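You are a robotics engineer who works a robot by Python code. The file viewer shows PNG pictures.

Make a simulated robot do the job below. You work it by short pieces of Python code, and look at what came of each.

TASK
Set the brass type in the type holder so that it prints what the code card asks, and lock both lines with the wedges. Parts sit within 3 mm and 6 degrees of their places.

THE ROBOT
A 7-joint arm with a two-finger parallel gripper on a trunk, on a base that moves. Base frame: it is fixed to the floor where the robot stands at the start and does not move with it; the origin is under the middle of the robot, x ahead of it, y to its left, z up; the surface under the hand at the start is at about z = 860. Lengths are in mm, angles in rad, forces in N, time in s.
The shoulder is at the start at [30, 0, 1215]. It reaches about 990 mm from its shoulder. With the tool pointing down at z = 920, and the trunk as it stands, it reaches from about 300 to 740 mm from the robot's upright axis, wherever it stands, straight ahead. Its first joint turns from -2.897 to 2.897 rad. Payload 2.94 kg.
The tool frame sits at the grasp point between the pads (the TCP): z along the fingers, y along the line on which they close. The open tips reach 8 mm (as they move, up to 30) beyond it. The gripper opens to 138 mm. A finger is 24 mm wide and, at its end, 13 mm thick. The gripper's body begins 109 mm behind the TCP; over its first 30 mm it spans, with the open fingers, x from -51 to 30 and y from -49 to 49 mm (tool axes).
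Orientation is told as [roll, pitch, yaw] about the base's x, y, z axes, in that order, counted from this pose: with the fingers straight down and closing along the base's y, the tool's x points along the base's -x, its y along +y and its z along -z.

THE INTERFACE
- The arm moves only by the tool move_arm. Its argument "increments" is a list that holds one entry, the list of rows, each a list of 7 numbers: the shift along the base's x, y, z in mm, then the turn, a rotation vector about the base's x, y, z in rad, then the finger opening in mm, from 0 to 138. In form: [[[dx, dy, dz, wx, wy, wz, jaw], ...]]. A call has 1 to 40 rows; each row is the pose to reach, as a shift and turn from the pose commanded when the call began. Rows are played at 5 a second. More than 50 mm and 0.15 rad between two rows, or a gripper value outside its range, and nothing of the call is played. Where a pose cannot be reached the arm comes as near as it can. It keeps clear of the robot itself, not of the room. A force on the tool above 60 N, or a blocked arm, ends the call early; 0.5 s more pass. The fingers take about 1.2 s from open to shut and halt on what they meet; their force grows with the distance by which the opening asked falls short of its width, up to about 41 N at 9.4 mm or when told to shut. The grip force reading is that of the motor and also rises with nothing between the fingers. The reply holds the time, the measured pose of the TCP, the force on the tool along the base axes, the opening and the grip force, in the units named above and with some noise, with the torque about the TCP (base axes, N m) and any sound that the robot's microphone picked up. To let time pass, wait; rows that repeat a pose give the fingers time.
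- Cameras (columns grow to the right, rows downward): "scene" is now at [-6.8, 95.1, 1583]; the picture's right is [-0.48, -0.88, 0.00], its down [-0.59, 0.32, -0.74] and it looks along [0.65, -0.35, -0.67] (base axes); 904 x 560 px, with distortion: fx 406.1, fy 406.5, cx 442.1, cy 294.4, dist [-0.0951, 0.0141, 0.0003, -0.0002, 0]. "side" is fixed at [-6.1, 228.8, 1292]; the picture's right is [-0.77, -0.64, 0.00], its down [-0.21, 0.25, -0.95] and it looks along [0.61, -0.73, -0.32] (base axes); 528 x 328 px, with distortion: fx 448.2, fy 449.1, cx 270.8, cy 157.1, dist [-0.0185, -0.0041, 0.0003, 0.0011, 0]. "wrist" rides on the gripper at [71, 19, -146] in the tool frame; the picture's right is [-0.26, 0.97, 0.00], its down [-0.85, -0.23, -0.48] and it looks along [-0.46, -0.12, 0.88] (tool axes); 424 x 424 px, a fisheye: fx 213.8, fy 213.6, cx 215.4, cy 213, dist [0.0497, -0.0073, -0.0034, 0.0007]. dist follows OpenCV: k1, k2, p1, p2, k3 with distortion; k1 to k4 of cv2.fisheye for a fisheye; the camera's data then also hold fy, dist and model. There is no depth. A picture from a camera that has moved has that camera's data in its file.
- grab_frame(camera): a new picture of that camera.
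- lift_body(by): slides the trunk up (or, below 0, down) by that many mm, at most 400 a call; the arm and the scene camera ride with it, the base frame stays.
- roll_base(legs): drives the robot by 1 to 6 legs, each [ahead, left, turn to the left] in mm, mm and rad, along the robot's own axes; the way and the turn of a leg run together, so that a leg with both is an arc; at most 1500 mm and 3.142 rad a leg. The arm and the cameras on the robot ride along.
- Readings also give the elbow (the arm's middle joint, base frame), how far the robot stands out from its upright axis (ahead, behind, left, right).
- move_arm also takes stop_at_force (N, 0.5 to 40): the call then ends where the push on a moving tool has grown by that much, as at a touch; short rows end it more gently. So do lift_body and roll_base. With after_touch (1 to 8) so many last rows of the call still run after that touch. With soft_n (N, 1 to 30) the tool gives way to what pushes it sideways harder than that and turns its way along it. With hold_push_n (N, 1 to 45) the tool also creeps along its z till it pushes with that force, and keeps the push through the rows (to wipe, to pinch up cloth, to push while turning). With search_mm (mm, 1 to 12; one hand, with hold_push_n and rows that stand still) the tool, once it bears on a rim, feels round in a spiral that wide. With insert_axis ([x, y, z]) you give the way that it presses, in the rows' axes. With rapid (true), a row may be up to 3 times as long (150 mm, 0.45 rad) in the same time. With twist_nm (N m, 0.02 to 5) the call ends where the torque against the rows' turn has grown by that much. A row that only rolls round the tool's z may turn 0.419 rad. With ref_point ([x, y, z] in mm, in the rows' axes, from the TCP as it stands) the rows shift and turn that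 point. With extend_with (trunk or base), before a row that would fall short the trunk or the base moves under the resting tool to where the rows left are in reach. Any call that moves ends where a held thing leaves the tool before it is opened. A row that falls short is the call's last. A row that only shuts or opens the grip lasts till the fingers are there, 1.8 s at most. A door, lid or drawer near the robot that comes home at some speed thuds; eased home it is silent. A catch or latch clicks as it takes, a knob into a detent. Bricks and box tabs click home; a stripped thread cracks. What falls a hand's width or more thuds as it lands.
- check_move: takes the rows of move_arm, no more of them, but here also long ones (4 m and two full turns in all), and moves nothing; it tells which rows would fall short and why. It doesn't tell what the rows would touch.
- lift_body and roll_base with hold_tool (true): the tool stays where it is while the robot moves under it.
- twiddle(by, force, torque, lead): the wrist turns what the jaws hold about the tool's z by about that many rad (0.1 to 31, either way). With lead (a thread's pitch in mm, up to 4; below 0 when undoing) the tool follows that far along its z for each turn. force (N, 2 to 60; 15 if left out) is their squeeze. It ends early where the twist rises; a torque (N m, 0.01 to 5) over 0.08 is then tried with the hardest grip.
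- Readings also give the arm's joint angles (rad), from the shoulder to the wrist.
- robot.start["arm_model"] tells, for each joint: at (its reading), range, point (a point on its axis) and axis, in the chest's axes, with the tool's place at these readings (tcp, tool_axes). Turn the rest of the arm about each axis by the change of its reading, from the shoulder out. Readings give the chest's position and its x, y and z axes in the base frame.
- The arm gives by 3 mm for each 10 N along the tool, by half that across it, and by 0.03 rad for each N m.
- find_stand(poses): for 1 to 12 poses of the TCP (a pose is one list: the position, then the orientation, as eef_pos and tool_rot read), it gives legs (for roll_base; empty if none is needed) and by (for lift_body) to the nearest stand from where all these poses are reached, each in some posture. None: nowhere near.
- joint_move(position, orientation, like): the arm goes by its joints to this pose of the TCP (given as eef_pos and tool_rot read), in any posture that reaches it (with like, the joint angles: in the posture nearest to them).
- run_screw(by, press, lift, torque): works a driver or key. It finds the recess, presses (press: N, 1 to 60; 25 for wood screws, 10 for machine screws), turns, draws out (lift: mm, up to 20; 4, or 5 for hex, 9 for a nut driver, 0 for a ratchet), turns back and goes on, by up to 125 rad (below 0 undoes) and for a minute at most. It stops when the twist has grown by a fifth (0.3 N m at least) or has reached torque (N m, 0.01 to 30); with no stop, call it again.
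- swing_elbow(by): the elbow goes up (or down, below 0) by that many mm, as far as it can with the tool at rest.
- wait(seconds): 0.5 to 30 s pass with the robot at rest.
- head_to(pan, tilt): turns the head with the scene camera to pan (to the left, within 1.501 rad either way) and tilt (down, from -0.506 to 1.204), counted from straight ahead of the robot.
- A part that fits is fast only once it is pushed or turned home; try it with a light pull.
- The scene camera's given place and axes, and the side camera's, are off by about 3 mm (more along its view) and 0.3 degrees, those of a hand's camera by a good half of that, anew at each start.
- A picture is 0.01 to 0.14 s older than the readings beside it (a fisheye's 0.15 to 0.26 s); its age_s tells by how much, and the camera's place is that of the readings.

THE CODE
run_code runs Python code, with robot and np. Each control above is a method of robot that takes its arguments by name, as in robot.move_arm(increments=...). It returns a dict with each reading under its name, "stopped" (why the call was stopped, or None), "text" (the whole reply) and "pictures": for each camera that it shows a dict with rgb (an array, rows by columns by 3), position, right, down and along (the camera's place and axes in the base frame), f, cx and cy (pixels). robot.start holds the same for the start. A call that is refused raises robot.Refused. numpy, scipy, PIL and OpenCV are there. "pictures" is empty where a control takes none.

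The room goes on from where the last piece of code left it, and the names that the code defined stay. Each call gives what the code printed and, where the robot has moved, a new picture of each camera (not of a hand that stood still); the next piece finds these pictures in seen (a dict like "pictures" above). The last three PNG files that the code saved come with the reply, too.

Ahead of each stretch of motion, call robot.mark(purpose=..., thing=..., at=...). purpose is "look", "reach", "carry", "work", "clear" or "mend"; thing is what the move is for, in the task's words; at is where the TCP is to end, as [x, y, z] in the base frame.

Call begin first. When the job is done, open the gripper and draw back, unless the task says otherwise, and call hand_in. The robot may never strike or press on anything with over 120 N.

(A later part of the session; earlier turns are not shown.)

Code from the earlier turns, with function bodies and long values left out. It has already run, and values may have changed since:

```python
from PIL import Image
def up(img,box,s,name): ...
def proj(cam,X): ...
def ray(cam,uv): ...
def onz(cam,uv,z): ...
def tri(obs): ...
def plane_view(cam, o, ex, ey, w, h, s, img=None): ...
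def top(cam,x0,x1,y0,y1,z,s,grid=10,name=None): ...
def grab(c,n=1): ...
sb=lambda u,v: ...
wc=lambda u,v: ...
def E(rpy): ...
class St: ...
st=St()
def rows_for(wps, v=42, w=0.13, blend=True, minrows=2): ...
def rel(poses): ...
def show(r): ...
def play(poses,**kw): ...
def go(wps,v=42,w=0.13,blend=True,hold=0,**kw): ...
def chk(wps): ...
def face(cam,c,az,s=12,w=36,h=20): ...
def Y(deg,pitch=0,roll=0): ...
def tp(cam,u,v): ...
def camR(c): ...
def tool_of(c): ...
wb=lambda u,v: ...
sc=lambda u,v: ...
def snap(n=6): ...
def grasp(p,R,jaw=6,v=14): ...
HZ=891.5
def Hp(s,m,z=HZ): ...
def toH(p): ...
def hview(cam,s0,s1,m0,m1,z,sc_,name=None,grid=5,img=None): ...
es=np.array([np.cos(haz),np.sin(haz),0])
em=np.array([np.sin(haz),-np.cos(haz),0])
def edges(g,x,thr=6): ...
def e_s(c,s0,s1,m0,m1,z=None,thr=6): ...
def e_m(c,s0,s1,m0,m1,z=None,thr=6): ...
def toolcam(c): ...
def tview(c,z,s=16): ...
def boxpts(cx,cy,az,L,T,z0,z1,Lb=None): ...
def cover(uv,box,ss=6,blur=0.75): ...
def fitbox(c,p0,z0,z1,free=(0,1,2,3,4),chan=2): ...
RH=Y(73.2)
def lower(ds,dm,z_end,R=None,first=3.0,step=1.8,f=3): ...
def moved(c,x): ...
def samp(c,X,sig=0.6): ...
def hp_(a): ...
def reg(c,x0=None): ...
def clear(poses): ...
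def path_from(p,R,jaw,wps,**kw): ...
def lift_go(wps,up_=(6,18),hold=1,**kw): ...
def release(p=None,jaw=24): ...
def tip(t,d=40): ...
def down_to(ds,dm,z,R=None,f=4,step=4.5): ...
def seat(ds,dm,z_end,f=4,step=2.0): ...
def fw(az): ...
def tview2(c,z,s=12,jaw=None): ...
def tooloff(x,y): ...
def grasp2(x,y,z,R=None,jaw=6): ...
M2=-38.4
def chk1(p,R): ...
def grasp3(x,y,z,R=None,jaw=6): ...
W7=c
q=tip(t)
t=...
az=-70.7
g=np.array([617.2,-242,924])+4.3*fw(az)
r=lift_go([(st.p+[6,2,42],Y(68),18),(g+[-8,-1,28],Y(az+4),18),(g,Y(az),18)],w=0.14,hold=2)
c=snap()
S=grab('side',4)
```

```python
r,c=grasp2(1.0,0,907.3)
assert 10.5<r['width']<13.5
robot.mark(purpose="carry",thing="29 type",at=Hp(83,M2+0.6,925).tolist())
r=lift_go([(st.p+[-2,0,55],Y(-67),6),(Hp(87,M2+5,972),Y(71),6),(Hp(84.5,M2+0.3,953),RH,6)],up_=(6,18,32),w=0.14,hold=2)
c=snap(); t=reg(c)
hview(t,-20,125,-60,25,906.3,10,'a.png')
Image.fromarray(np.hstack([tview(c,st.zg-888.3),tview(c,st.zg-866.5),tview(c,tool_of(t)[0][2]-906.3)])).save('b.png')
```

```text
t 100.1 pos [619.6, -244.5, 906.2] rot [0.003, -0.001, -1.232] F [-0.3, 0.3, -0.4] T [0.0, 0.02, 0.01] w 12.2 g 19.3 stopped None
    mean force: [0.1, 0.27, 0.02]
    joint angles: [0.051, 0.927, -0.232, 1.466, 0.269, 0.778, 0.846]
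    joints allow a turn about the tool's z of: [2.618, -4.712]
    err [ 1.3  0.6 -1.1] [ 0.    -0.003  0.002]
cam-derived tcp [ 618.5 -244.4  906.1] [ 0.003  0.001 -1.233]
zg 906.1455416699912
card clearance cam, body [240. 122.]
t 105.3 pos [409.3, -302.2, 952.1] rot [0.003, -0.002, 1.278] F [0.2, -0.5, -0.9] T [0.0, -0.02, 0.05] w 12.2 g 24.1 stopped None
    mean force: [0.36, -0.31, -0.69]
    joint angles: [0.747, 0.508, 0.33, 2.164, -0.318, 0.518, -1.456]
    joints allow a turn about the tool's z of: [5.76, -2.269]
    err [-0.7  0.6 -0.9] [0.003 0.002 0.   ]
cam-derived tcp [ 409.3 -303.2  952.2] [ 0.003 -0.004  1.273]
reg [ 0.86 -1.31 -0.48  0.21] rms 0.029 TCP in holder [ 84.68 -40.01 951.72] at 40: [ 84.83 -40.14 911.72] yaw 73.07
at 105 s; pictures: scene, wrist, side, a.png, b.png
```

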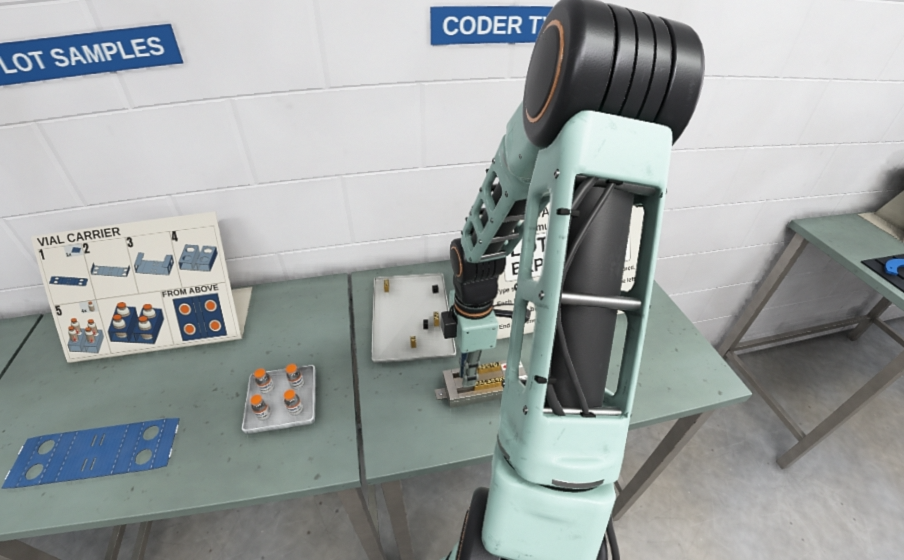

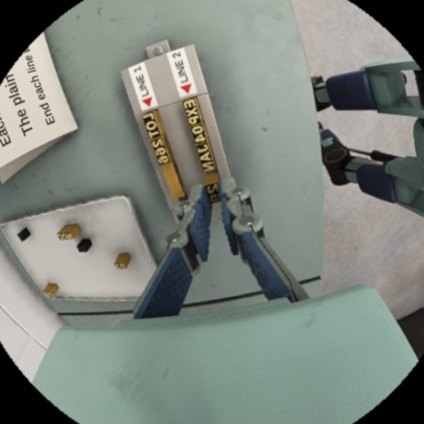

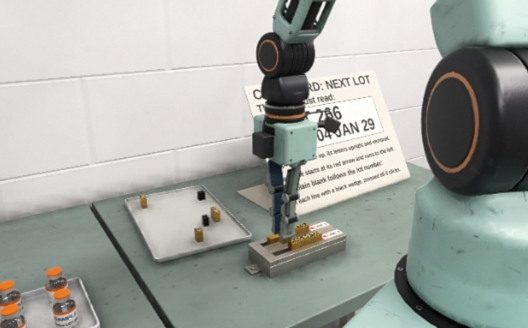

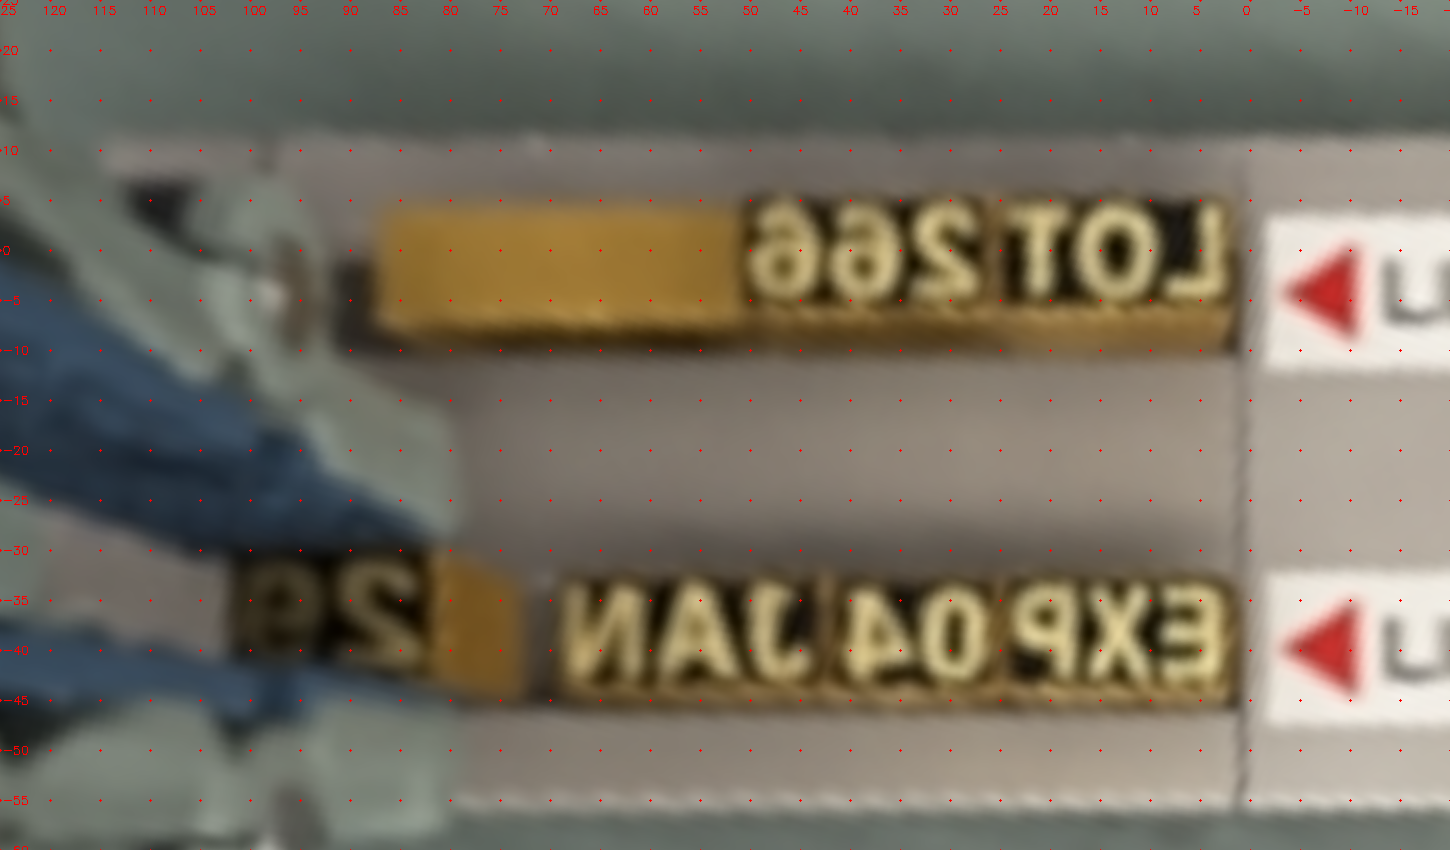

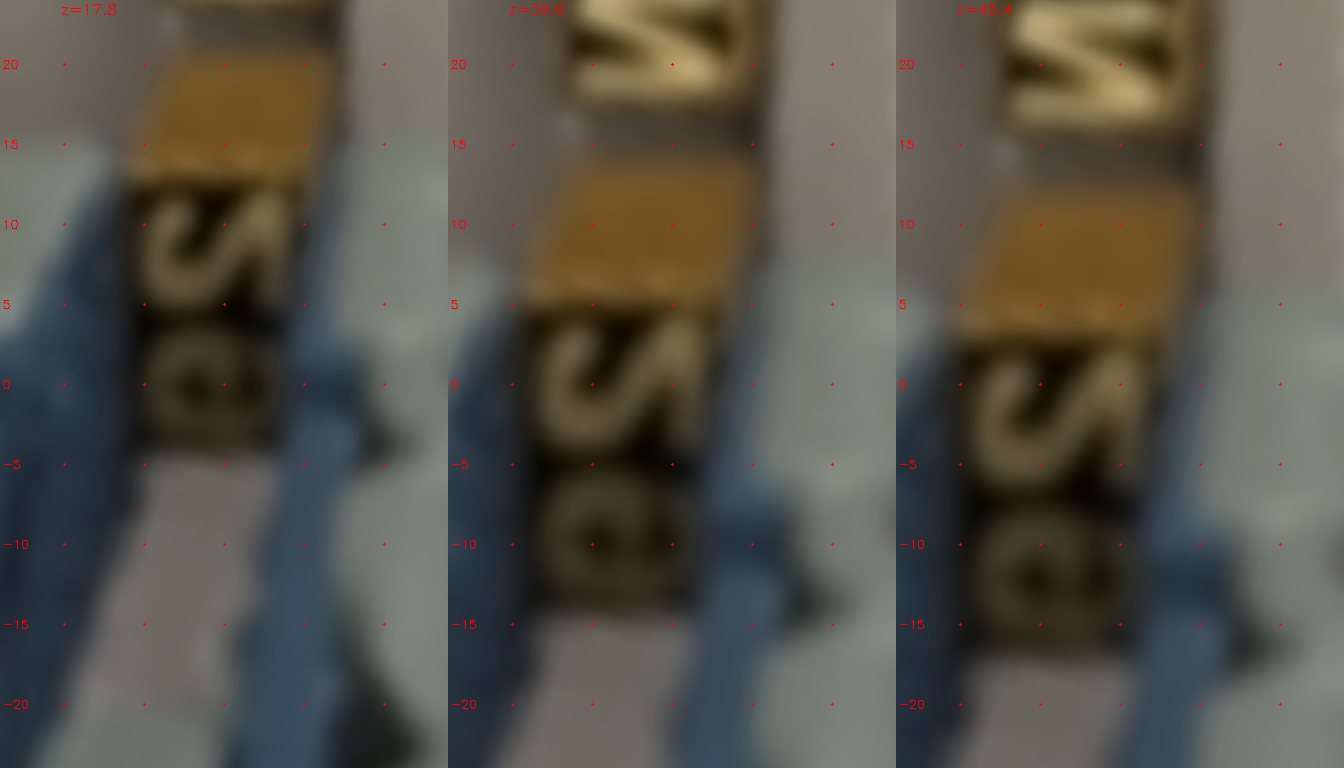

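```python
r=down_to(-0.3,1.2,938)
c=snap(); t=reg(c); q=tip(t)
if not r['stopped']:
    r=seat(np.clip(83.7-q[0],-1,1),np.clip(-38.9-q[1],-1.2,1.2),923.0,f=5)
    c=snap(); t=reg(c)
hview(t,-20,125,-60,25,906.3,10,'a.png')
S=grab('side',4); up(S['rgb'],(240,190,360,285),8,'c.png')
for n,p in (('w1',(625.7,-319.3,-27.5,14.6,10.7)),('w2',(728.5,-399,-105,14.6,10.7))):
    for z1 in (884,885.5,887):
        q,e=fitbox(W7,p,866.5,z1); print(n,z1,q.round(1),round(e,1))
Image.fromarray(top(W7,600,660,-370,-290,885.5,14,10)).point(lambda v:255*(v/255)**0.6).save('b.png')
```

```text
t 106.5 pos [411.3, -303.0, 938.4] rot [0.004, -0.002, 1.275] F [0.1, 0.0, -0.1] T [0.02, 0.02, -0.04] w 12.2 g 23.7 stopped None
    joint angles: [0.728, 0.546, 0.309, 2.159, -0.337, 0.485, -1.436]
    joints allow a turn about the tool's z of: [5.76, -2.269]
    err [0.2 0.4 0.4] [ 0.003  0.003 -0.003]
cam-derived tcp [ 411.2 -303.2  938.8] [ 0.004 -0.003  1.273]
reg [-0.02 -1.56 -0.46 -0.1 ] rms 0.031 TCP in holder [ 84.41 -38.46 938.31] at 40: [ 84.54 -38.62 898.31] yaw 72.88
t 108.5 pos [411.0, -305.4, 923.5] rot [0.004, -0.002, 1.275] F [-0.9, -0.1, 2.5] T [-0.06, 0.07, -0.03] w 12.2 g 23.8 stopped None
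    joint angles: [0.71, 0.579, 0.286, 2.159, -0.356, 0.452, -1.422]
    joints allow a turn about the tool's z of: [5.76, -2.269]
    err [ 0.4 -1.3  0.5] [ 0.003  0.003 -0.003]
cam-derived tcp [ 410.2 -305.4  924.7] [ 0.003 -0.004  1.273]
reg [ 1.16 -1.92  0.38  0.08] rms 0.034 TCP in holder [ 83.22 -39.07 925.12] at 40: [ 83.39 -39.21 885.12] yaw 72.96
w1 884 [ 625.4 -319.9  -29.3   15.8   11.1] 6.7
w1 885.5 [ 625.3 -319.6  -28.5   15.3   10.8] 6.7
w1 887 [ 625.1 -319.3  -28.2   14.7   10.7] 6.6
w2 884 [ 728.9 -400.  -105.8   14.7   11.7] 5.8
w2 885.5 [ 728.2 -399.5 -104.7   14.7   10.5] 3.6
w2 887 [ 727.6 -399.  -105.3   15.1    9.1] 7.1
at 109 s; pictures: scene, wrist, side, a.png, c.png, b.png
```

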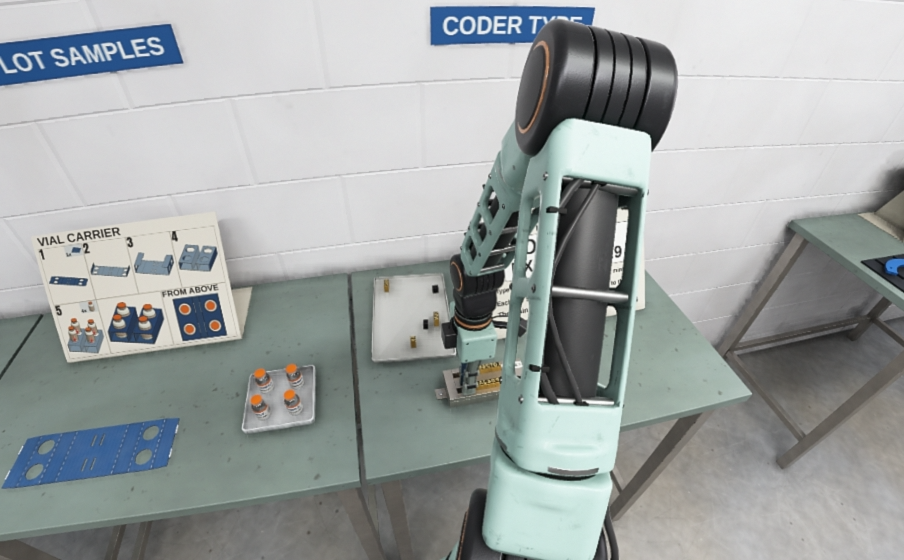

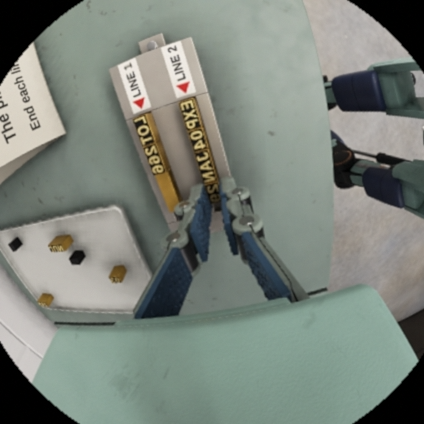

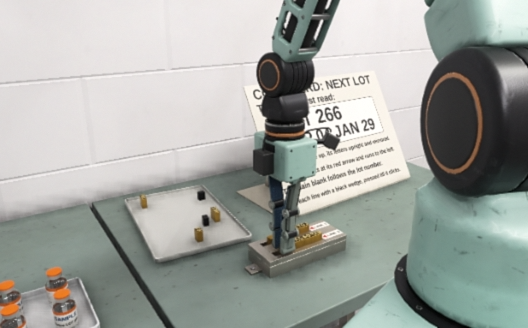

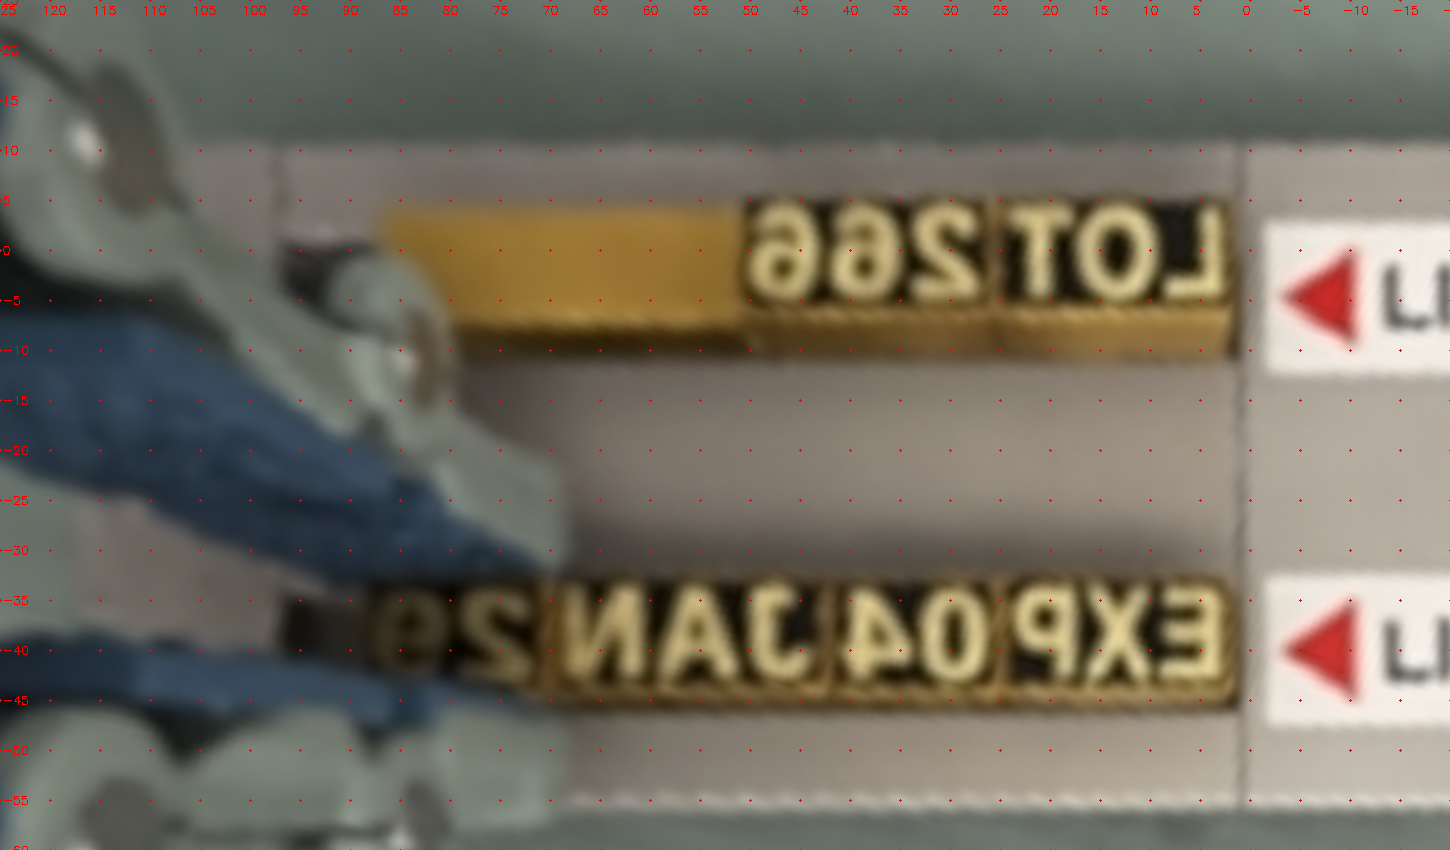

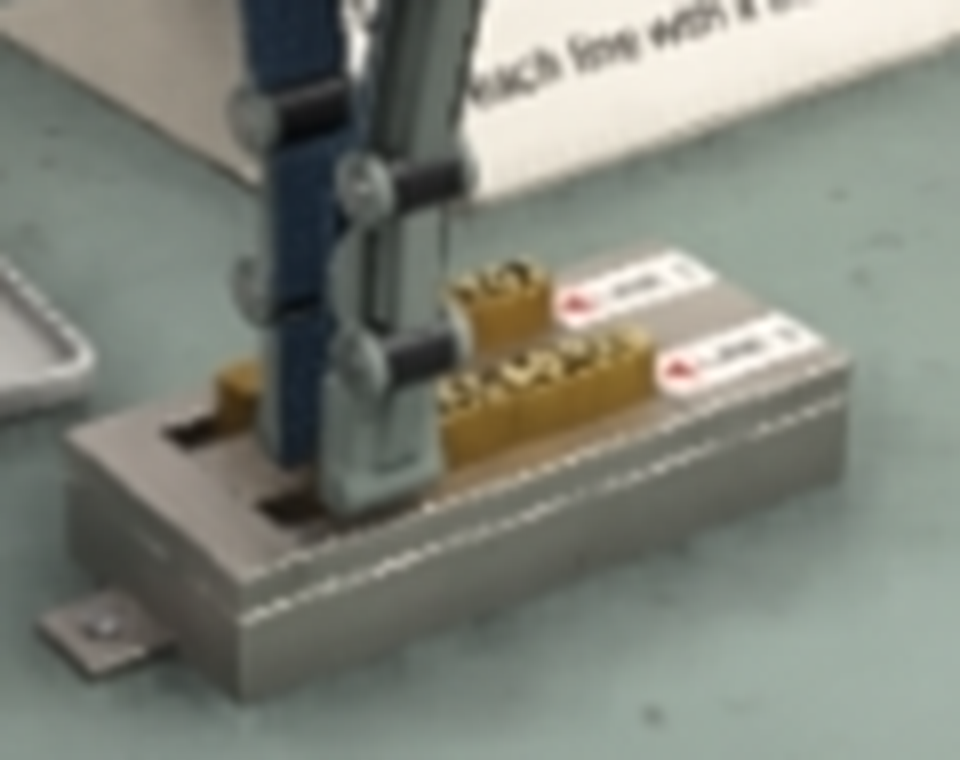

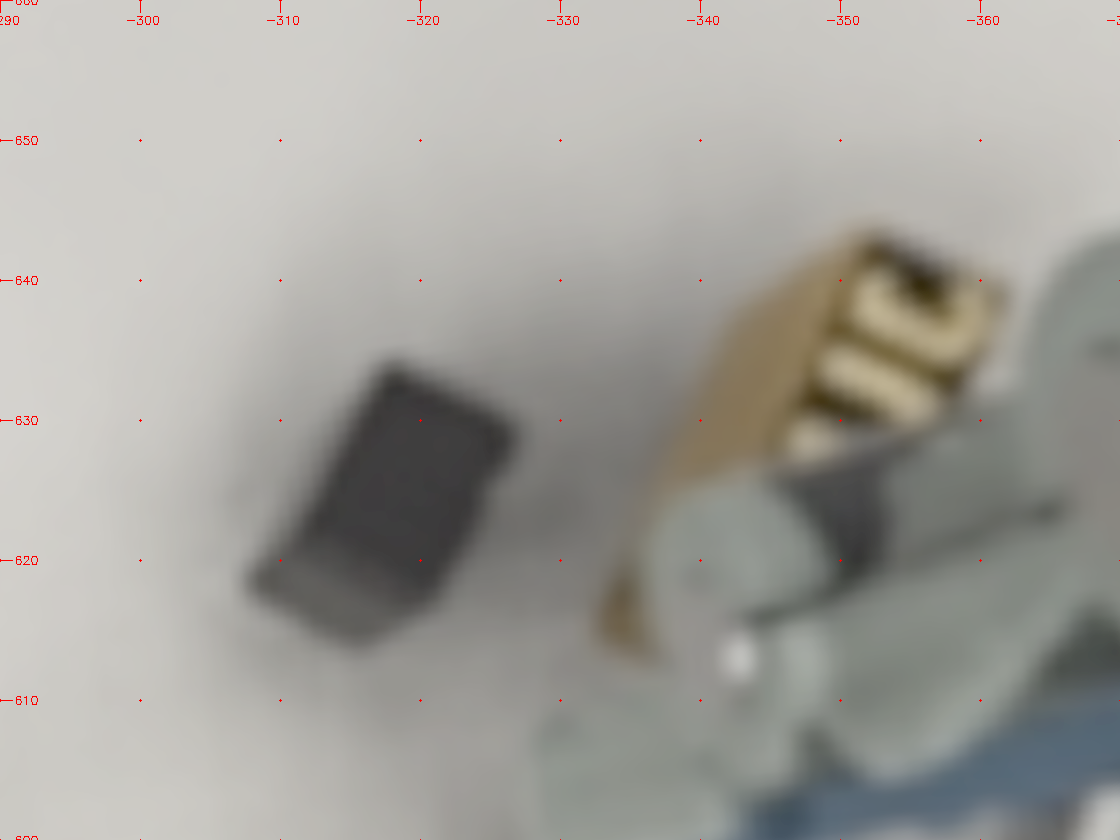

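```python
robot.mark(purpose="clear",thing="29 type",at=st.p.tolist())
release(jaw=17)
az=152.5
g=np.array([625.6,-319.5,923])+9.5*fw(az)
wps=[(st.p+[6,2,42],Y(76),17),(g+[-10,2,28],Y(az-3),17),(g,Y(az),17)]
chk(wps+[(g-[0,0,18],Y(az),17)])
robot.mark(purpose="reach",thing="black wedge for line 1",at=[g[0],g[1],905.5])
txt=robot.check_move(increments=[rel(rows_for(wps))])['text']; assert txt.startswith('every')
r=lift_go(wps,w=0.14,hold=2)
c=snap(); W9=c
Image.fromarray(tview2(c,(r['eef_pos'][2]+tool_of(c)[0][2])/2-885.5)).point(lambda v:255*(v/255)**0.7).save('b.png')
S=grab('side',4); up(S['rgb'],(150,180,360,285),7,'c.png')
```

```text
t 109.1 pos [410.4, -303.2, 922.4] rot [0.004, -0.002, 1.275] F [-0.2, -1.0, 0.4] T [0.01, -0.01, 0.01] w 17.1 g 0.0 stopped None
    mean force: [-0.05, 0.05, 1.54]
    joint angles: [0.707, 0.583, 0.283, 2.159, -0.36, 0.447, -1.419]
    joints allow a turn about the tool's z of: [5.76, -2.269]
    err [-0.2  0.9 -0.6] [ 0.003  0.003 -0.003]
every row is in reach
card clearance cam, body [70. 72.]
t 112.7 pos [617.6, -313.8, 920.7] rot [0.0, -0.006, 2.668] F [-0.9, -0.1, -1.1] T [-0.01, 0.01, 0.0] w 17.1 g 0.0 stopped None
    mean force: [-0.12, -0.17, -0.65]
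    joint angles: [0.689, 1.025, 0.611, 1.377, -0.648, 0.949, -2.588]
    joints allow a turn about the tool's z of: [6.283, -0.524]
    err [ 0.4  1.3 -2.3] [0.003 0.005 0.006]
cam-derived tcp [ 617.2 -315.5  922.1] [ 0.    -0.005  2.664]
at 113 s; pictures: scene, wrist, side, b.png, c.png
```

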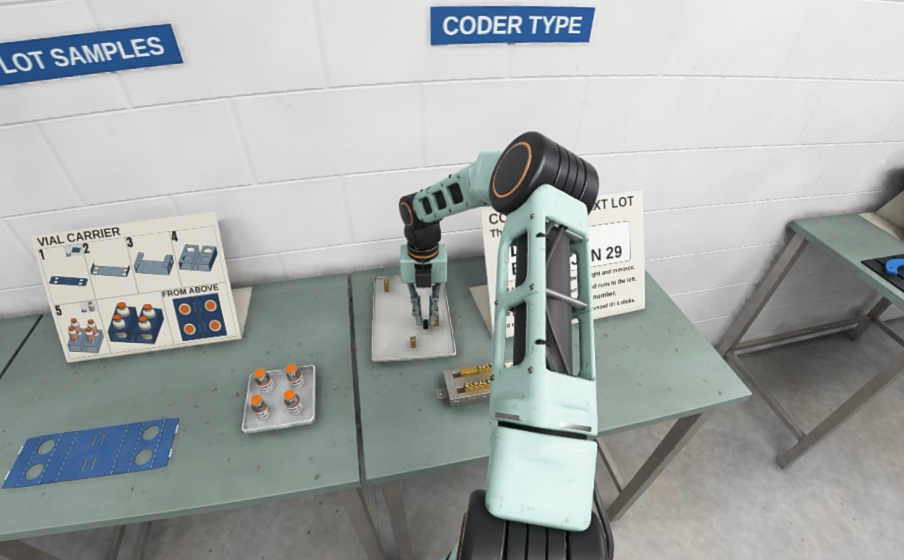

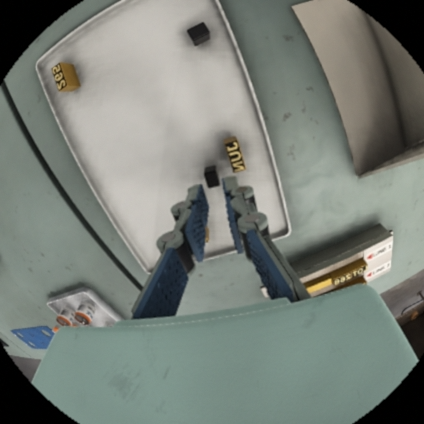

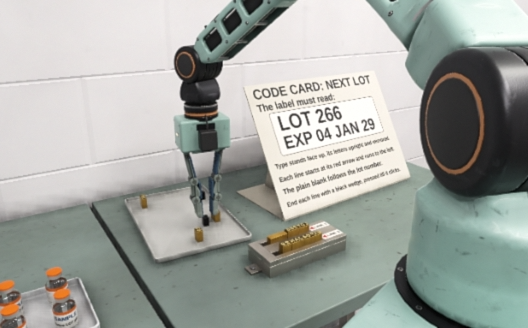

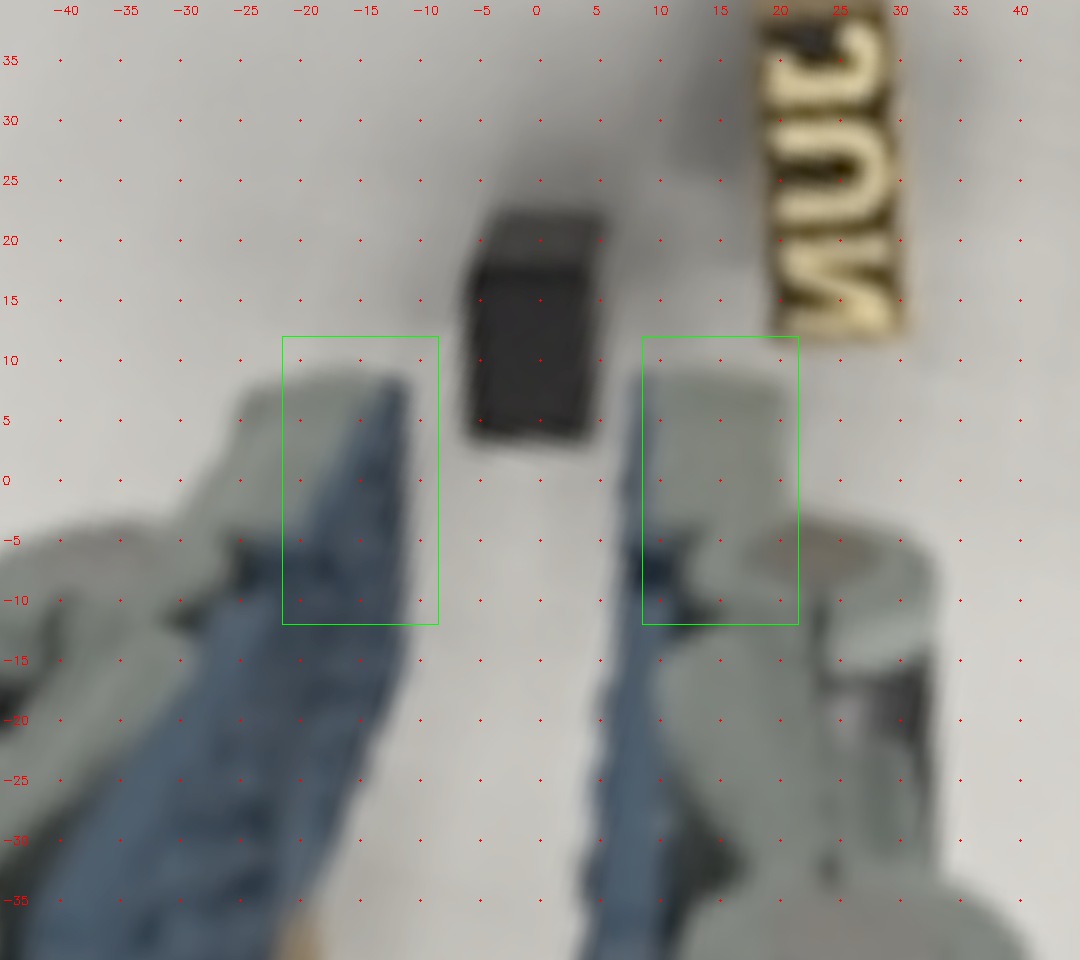

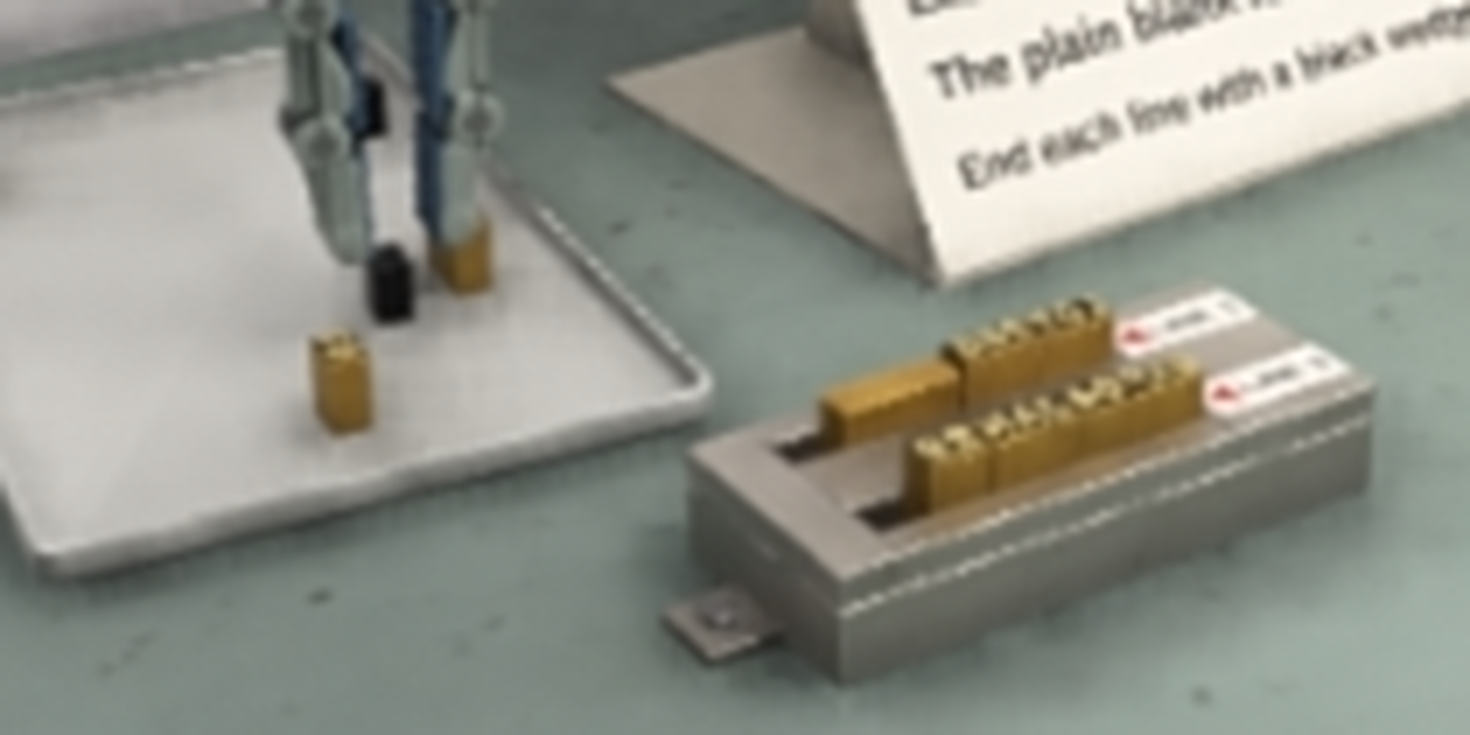

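```python
r,c=grasp3(-0.2,-1.3,906.5,jaw=1)
assert 9.5<r['width']<13.5
robot.mark(purpose="carry",thing="black wedge for line 1",at=Hp(106,1,923).tolist())
r=lift_go([(st.p+[-2,0,52],Y(150),1),(Hp(108,7,968),Y(75),1),(Hp(106.3,1.0,949),RH,1)],up_=(6,18,32),w=0.14,hold=2)
c=snap(); t=reg(c)
hview(t,-20,125,-60,25,904,10,'a.png')
Image.fromarray(np.hstack([tview(c,st.zg-885.5),tview(c,st.zg-866.5),tview(c,tool_of(t)[0][2]-904)])).point(lambda v:255*(v/255)**0.7).save('b.png')
S=grab('side',4); up(S['rgb'],(190,190,330,285),10,'c.png')
```

```text
t 114.6 pos [619.2, -314.0, 906.0] rot [0.0, 0.0, 2.665] F [0.4, 0.5, 0.1] T [-0.01, 0.0, -0.03] w 11.9 g 40.7 stopped None
    mean force: [0.03, -0.08, -0.64]
    joint angles: [0.679, 1.047, 0.597, 1.381, -0.661, 0.916, -2.574]
    joints allow a turn about the tool's z of: [6.283, -0.524]
    err [ 1.6 -0.1 -0.5] [0.    0.    0.003]
cam-derived tcp [ 618.6 -313.7  906.2] [0.001 0.002 2.661]
zg 906.0875833440655
card clearance cam, body [71. 77.]
t 118.1 pos [454.0, -294.3, 948.0] rot [0.0, -0.004, 1.28] F [1.3, -1.2, -0.6] T [-0.02, 0.0, 0.01] w 11.9 g 40.9 stopped None
    mean force: [0.29, -0.23, -0.43]
    joint angles: [0.665, 0.579, 0.325, 2.042, -0.325, 0.569, -1.395]
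    joints allow a turn about the tool's z of: [5.585, -2.269]
    err [ 0.2 -1.1 -1. ] [ 0.004 -0.001  0.002]
cam-derived tcp [ 454.1 -293.6  948.7] [-0.001 -0.001  1.276]
reg [ 0.62 -1.14 -0.79 -0.04] rms 0.04 TCP in holder [106.6    0.32 947.91] at 40: [106.65   0.35 907.91] yaw 73.11
at 118 s; pictures: scene, wrist, side, a.png, b.png, c.png
```

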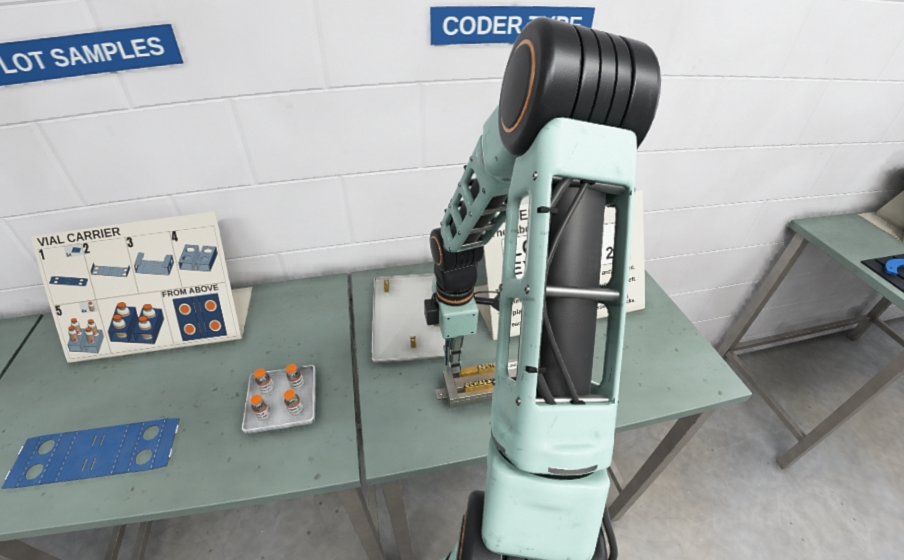

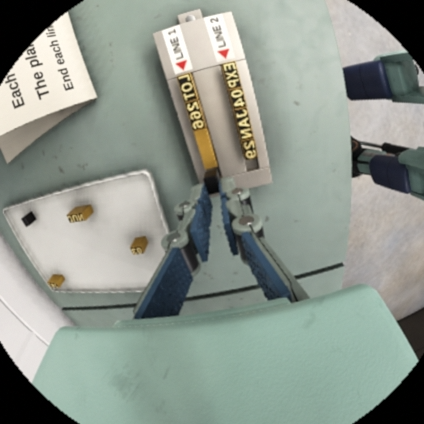

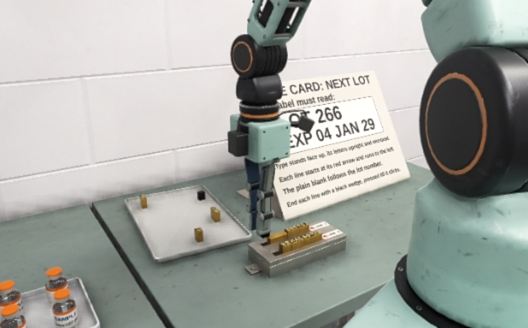

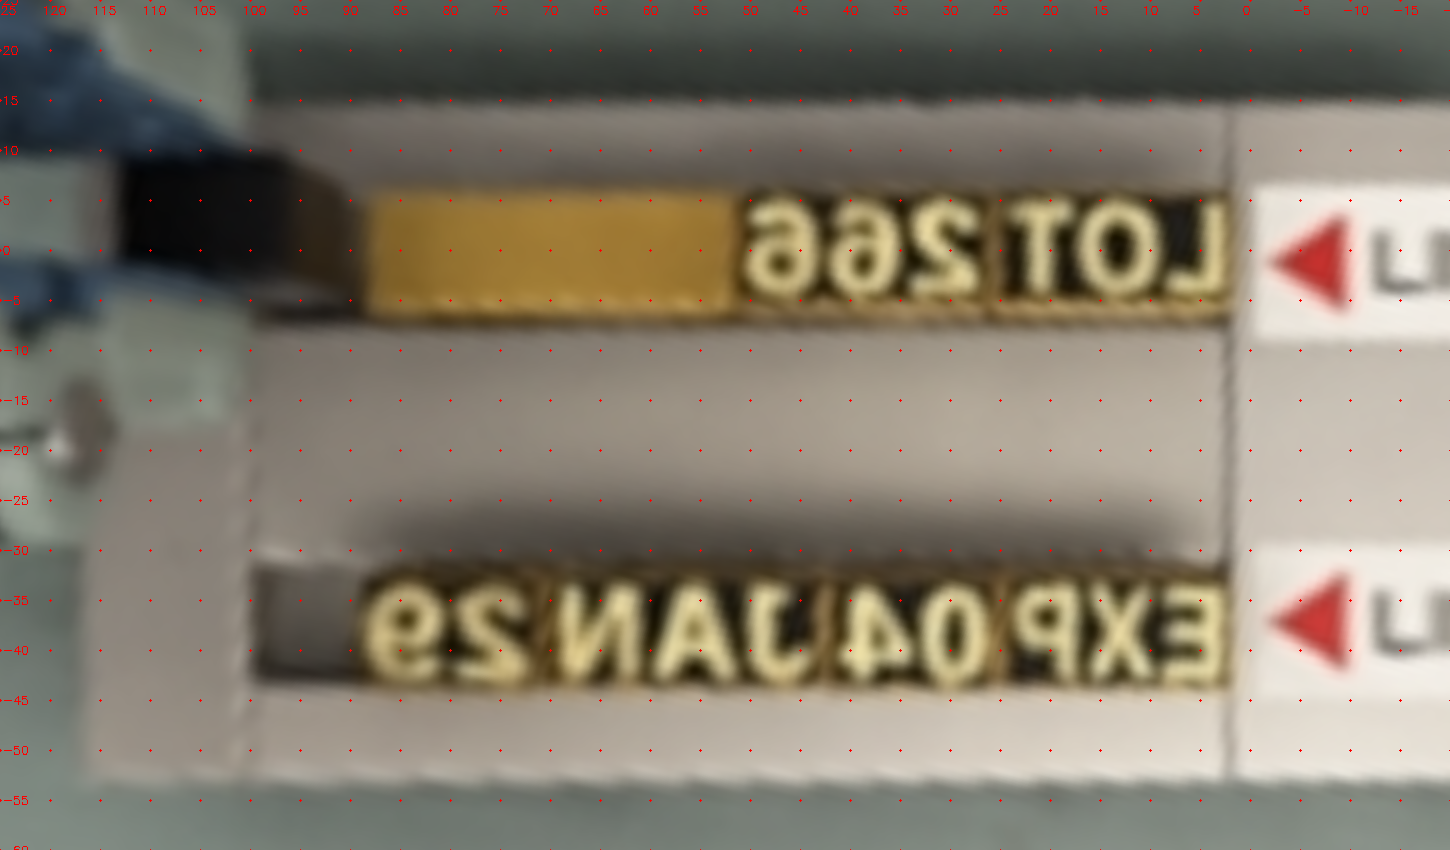

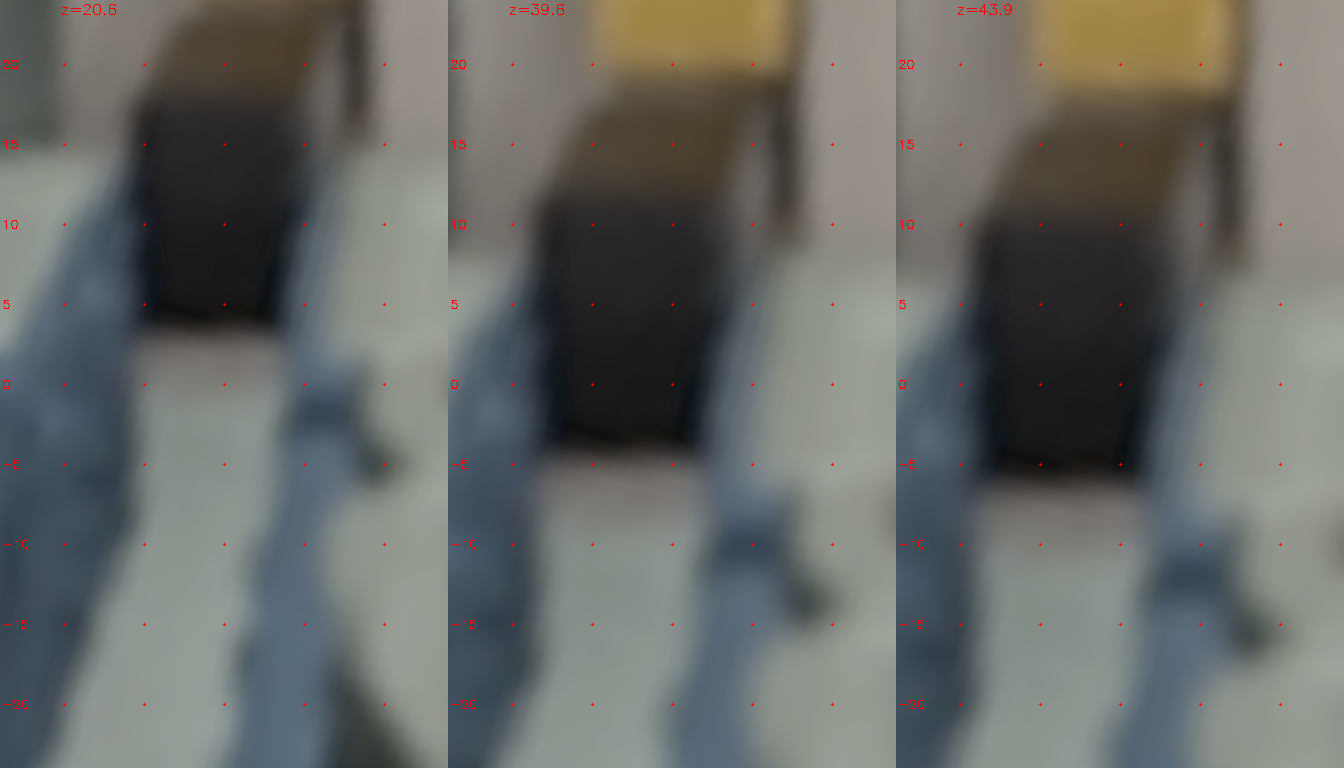

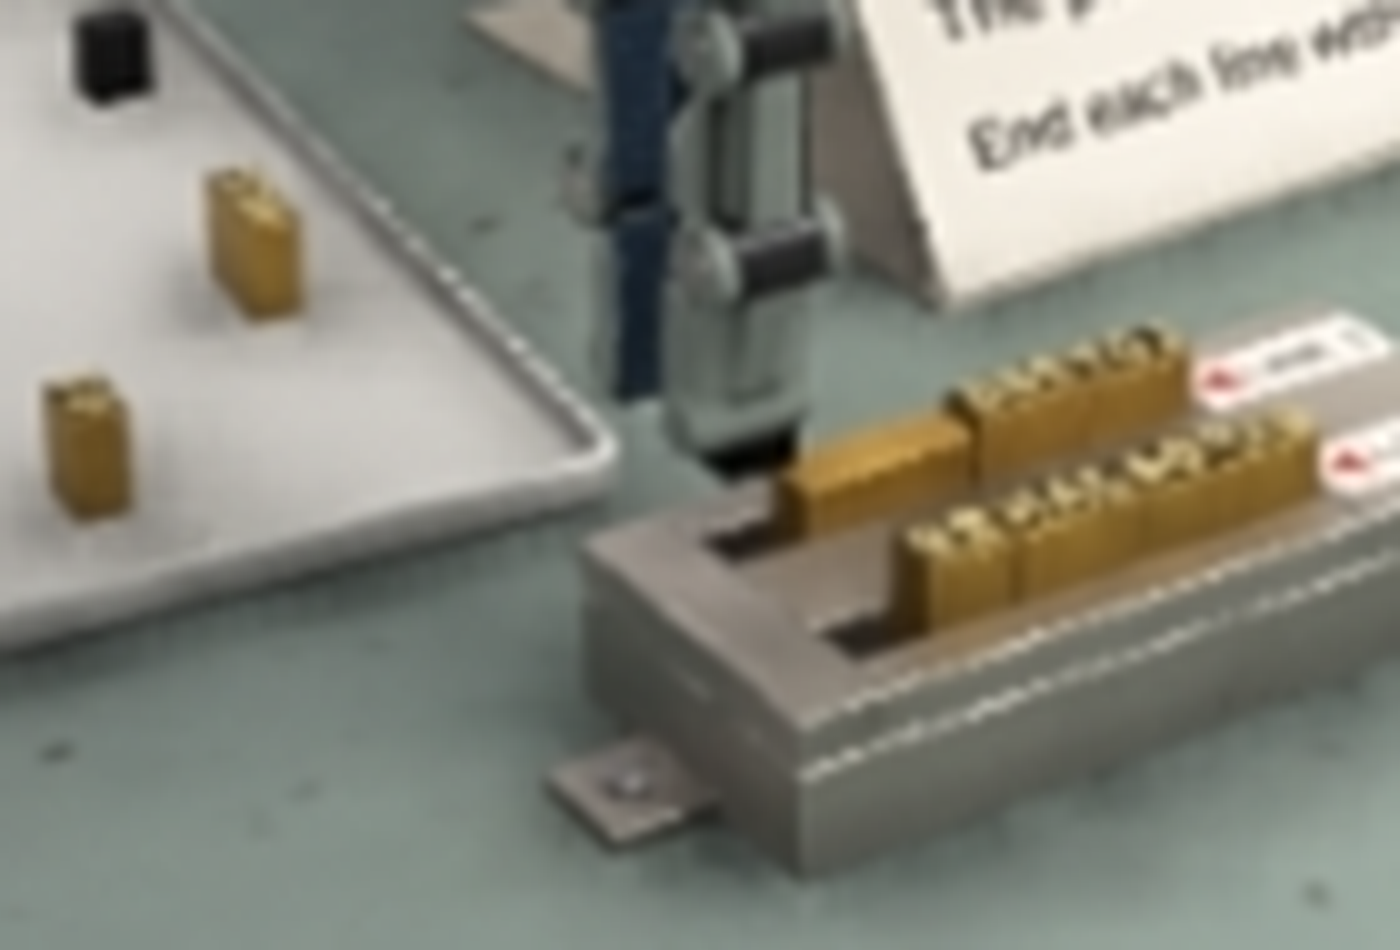

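```python
print(e_s(t,95,125,-42,-35,thr=8))
p=st.p+0.8*es-0.6*em
r=play([(np.r_[p[:2],z],RH,1) for z in (948.5,946,942,938,936)],stop_at_force=4)
c=snap(); t=reg(c); q=tip(t); print(e_s(t,95,125,-42,-35,thr=8))
if not r['stopped']:
    r=seat(np.clip(107.0-q[0],-1,1),np.clip(-0.4-q[1],-1.2,1.2),924.0,f=6)
    c=snap(); t=reg(c)
hview(t,-20,125,-60,25,904,10,'a.png')
Image.fromarray(np.hstack([tview(c,st.zg-885.5),tview(c,tool_of(t)[0][2]-HZ)])).point(lambda v:255*(v/255)**0.7).save('b.png')
S=grab('side',4); up(S['rgb'],(235,205,330,285),12,'c.png')
```

```text
[(122.2, -14), (104.2, 39)]
t 119.6 pos [453.9, -291.9, 935.7] rot [0.0, -0.001, 1.282] F [-0.3, 0.1, -0.1] T [0.01, 0.02, -0.01] w 11.9 g 40.5 stopped None
    joint angles: [0.651, 0.607, 0.309, 2.044, -0.34, 0.538, -1.382]
    joints allow a turn about the tool's z of: [5.585, -2.269]
    err [ 0.5  0.3 -0.3] [ 0.001 -0.     0.004]
cam-derived tcp [ 453.8 -292.1  935.2] [ 0.001 -0.002  1.279]
reg [-0.24 -0.96  0.32 -0.01] rms 0.043 TCP in holder [107.08  -0.25 935.56] at 40: [107.17  -0.28 895.56] yaw 73.3
[(122.2, -15), (104.2, 35)]
t 121.2 pos [452.8, -292.7, 931.0] rot [0.0, 0.001, 1.282] F [-1.0, -2.7, -0.7] T [-0.09, 0.04, -0.02] w 11.9 g 41.8 stopped stopped in row 6: the force on the tool changed by as much as was asked; the commanded pose now lies on the row's line, as far along as the tool got
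    joint angles: [0.644, 0.614, 0.3, 2.044, -0.347, 0.531, -1.375]
    joints allow a turn about the tool's z of: [5.585, -2.269]
    stopped in row 6: the force on the tool changed by as much as was asked; the commanded pose now lies on the row's line, as far along as the tool got
cam-derived tcp [ 452.8 -293.   931.1] [0.    0.002 1.276]
reg [-0.03 -0.58  0.19  0.21] rms 0.046 TCP in holder [106.18  -0.56 931.26] at 40: [106.11  -0.56 891.26] yaw 73.26
at 121 s; pictures: scene, wrist, side, a.png, b.png, c.png
```

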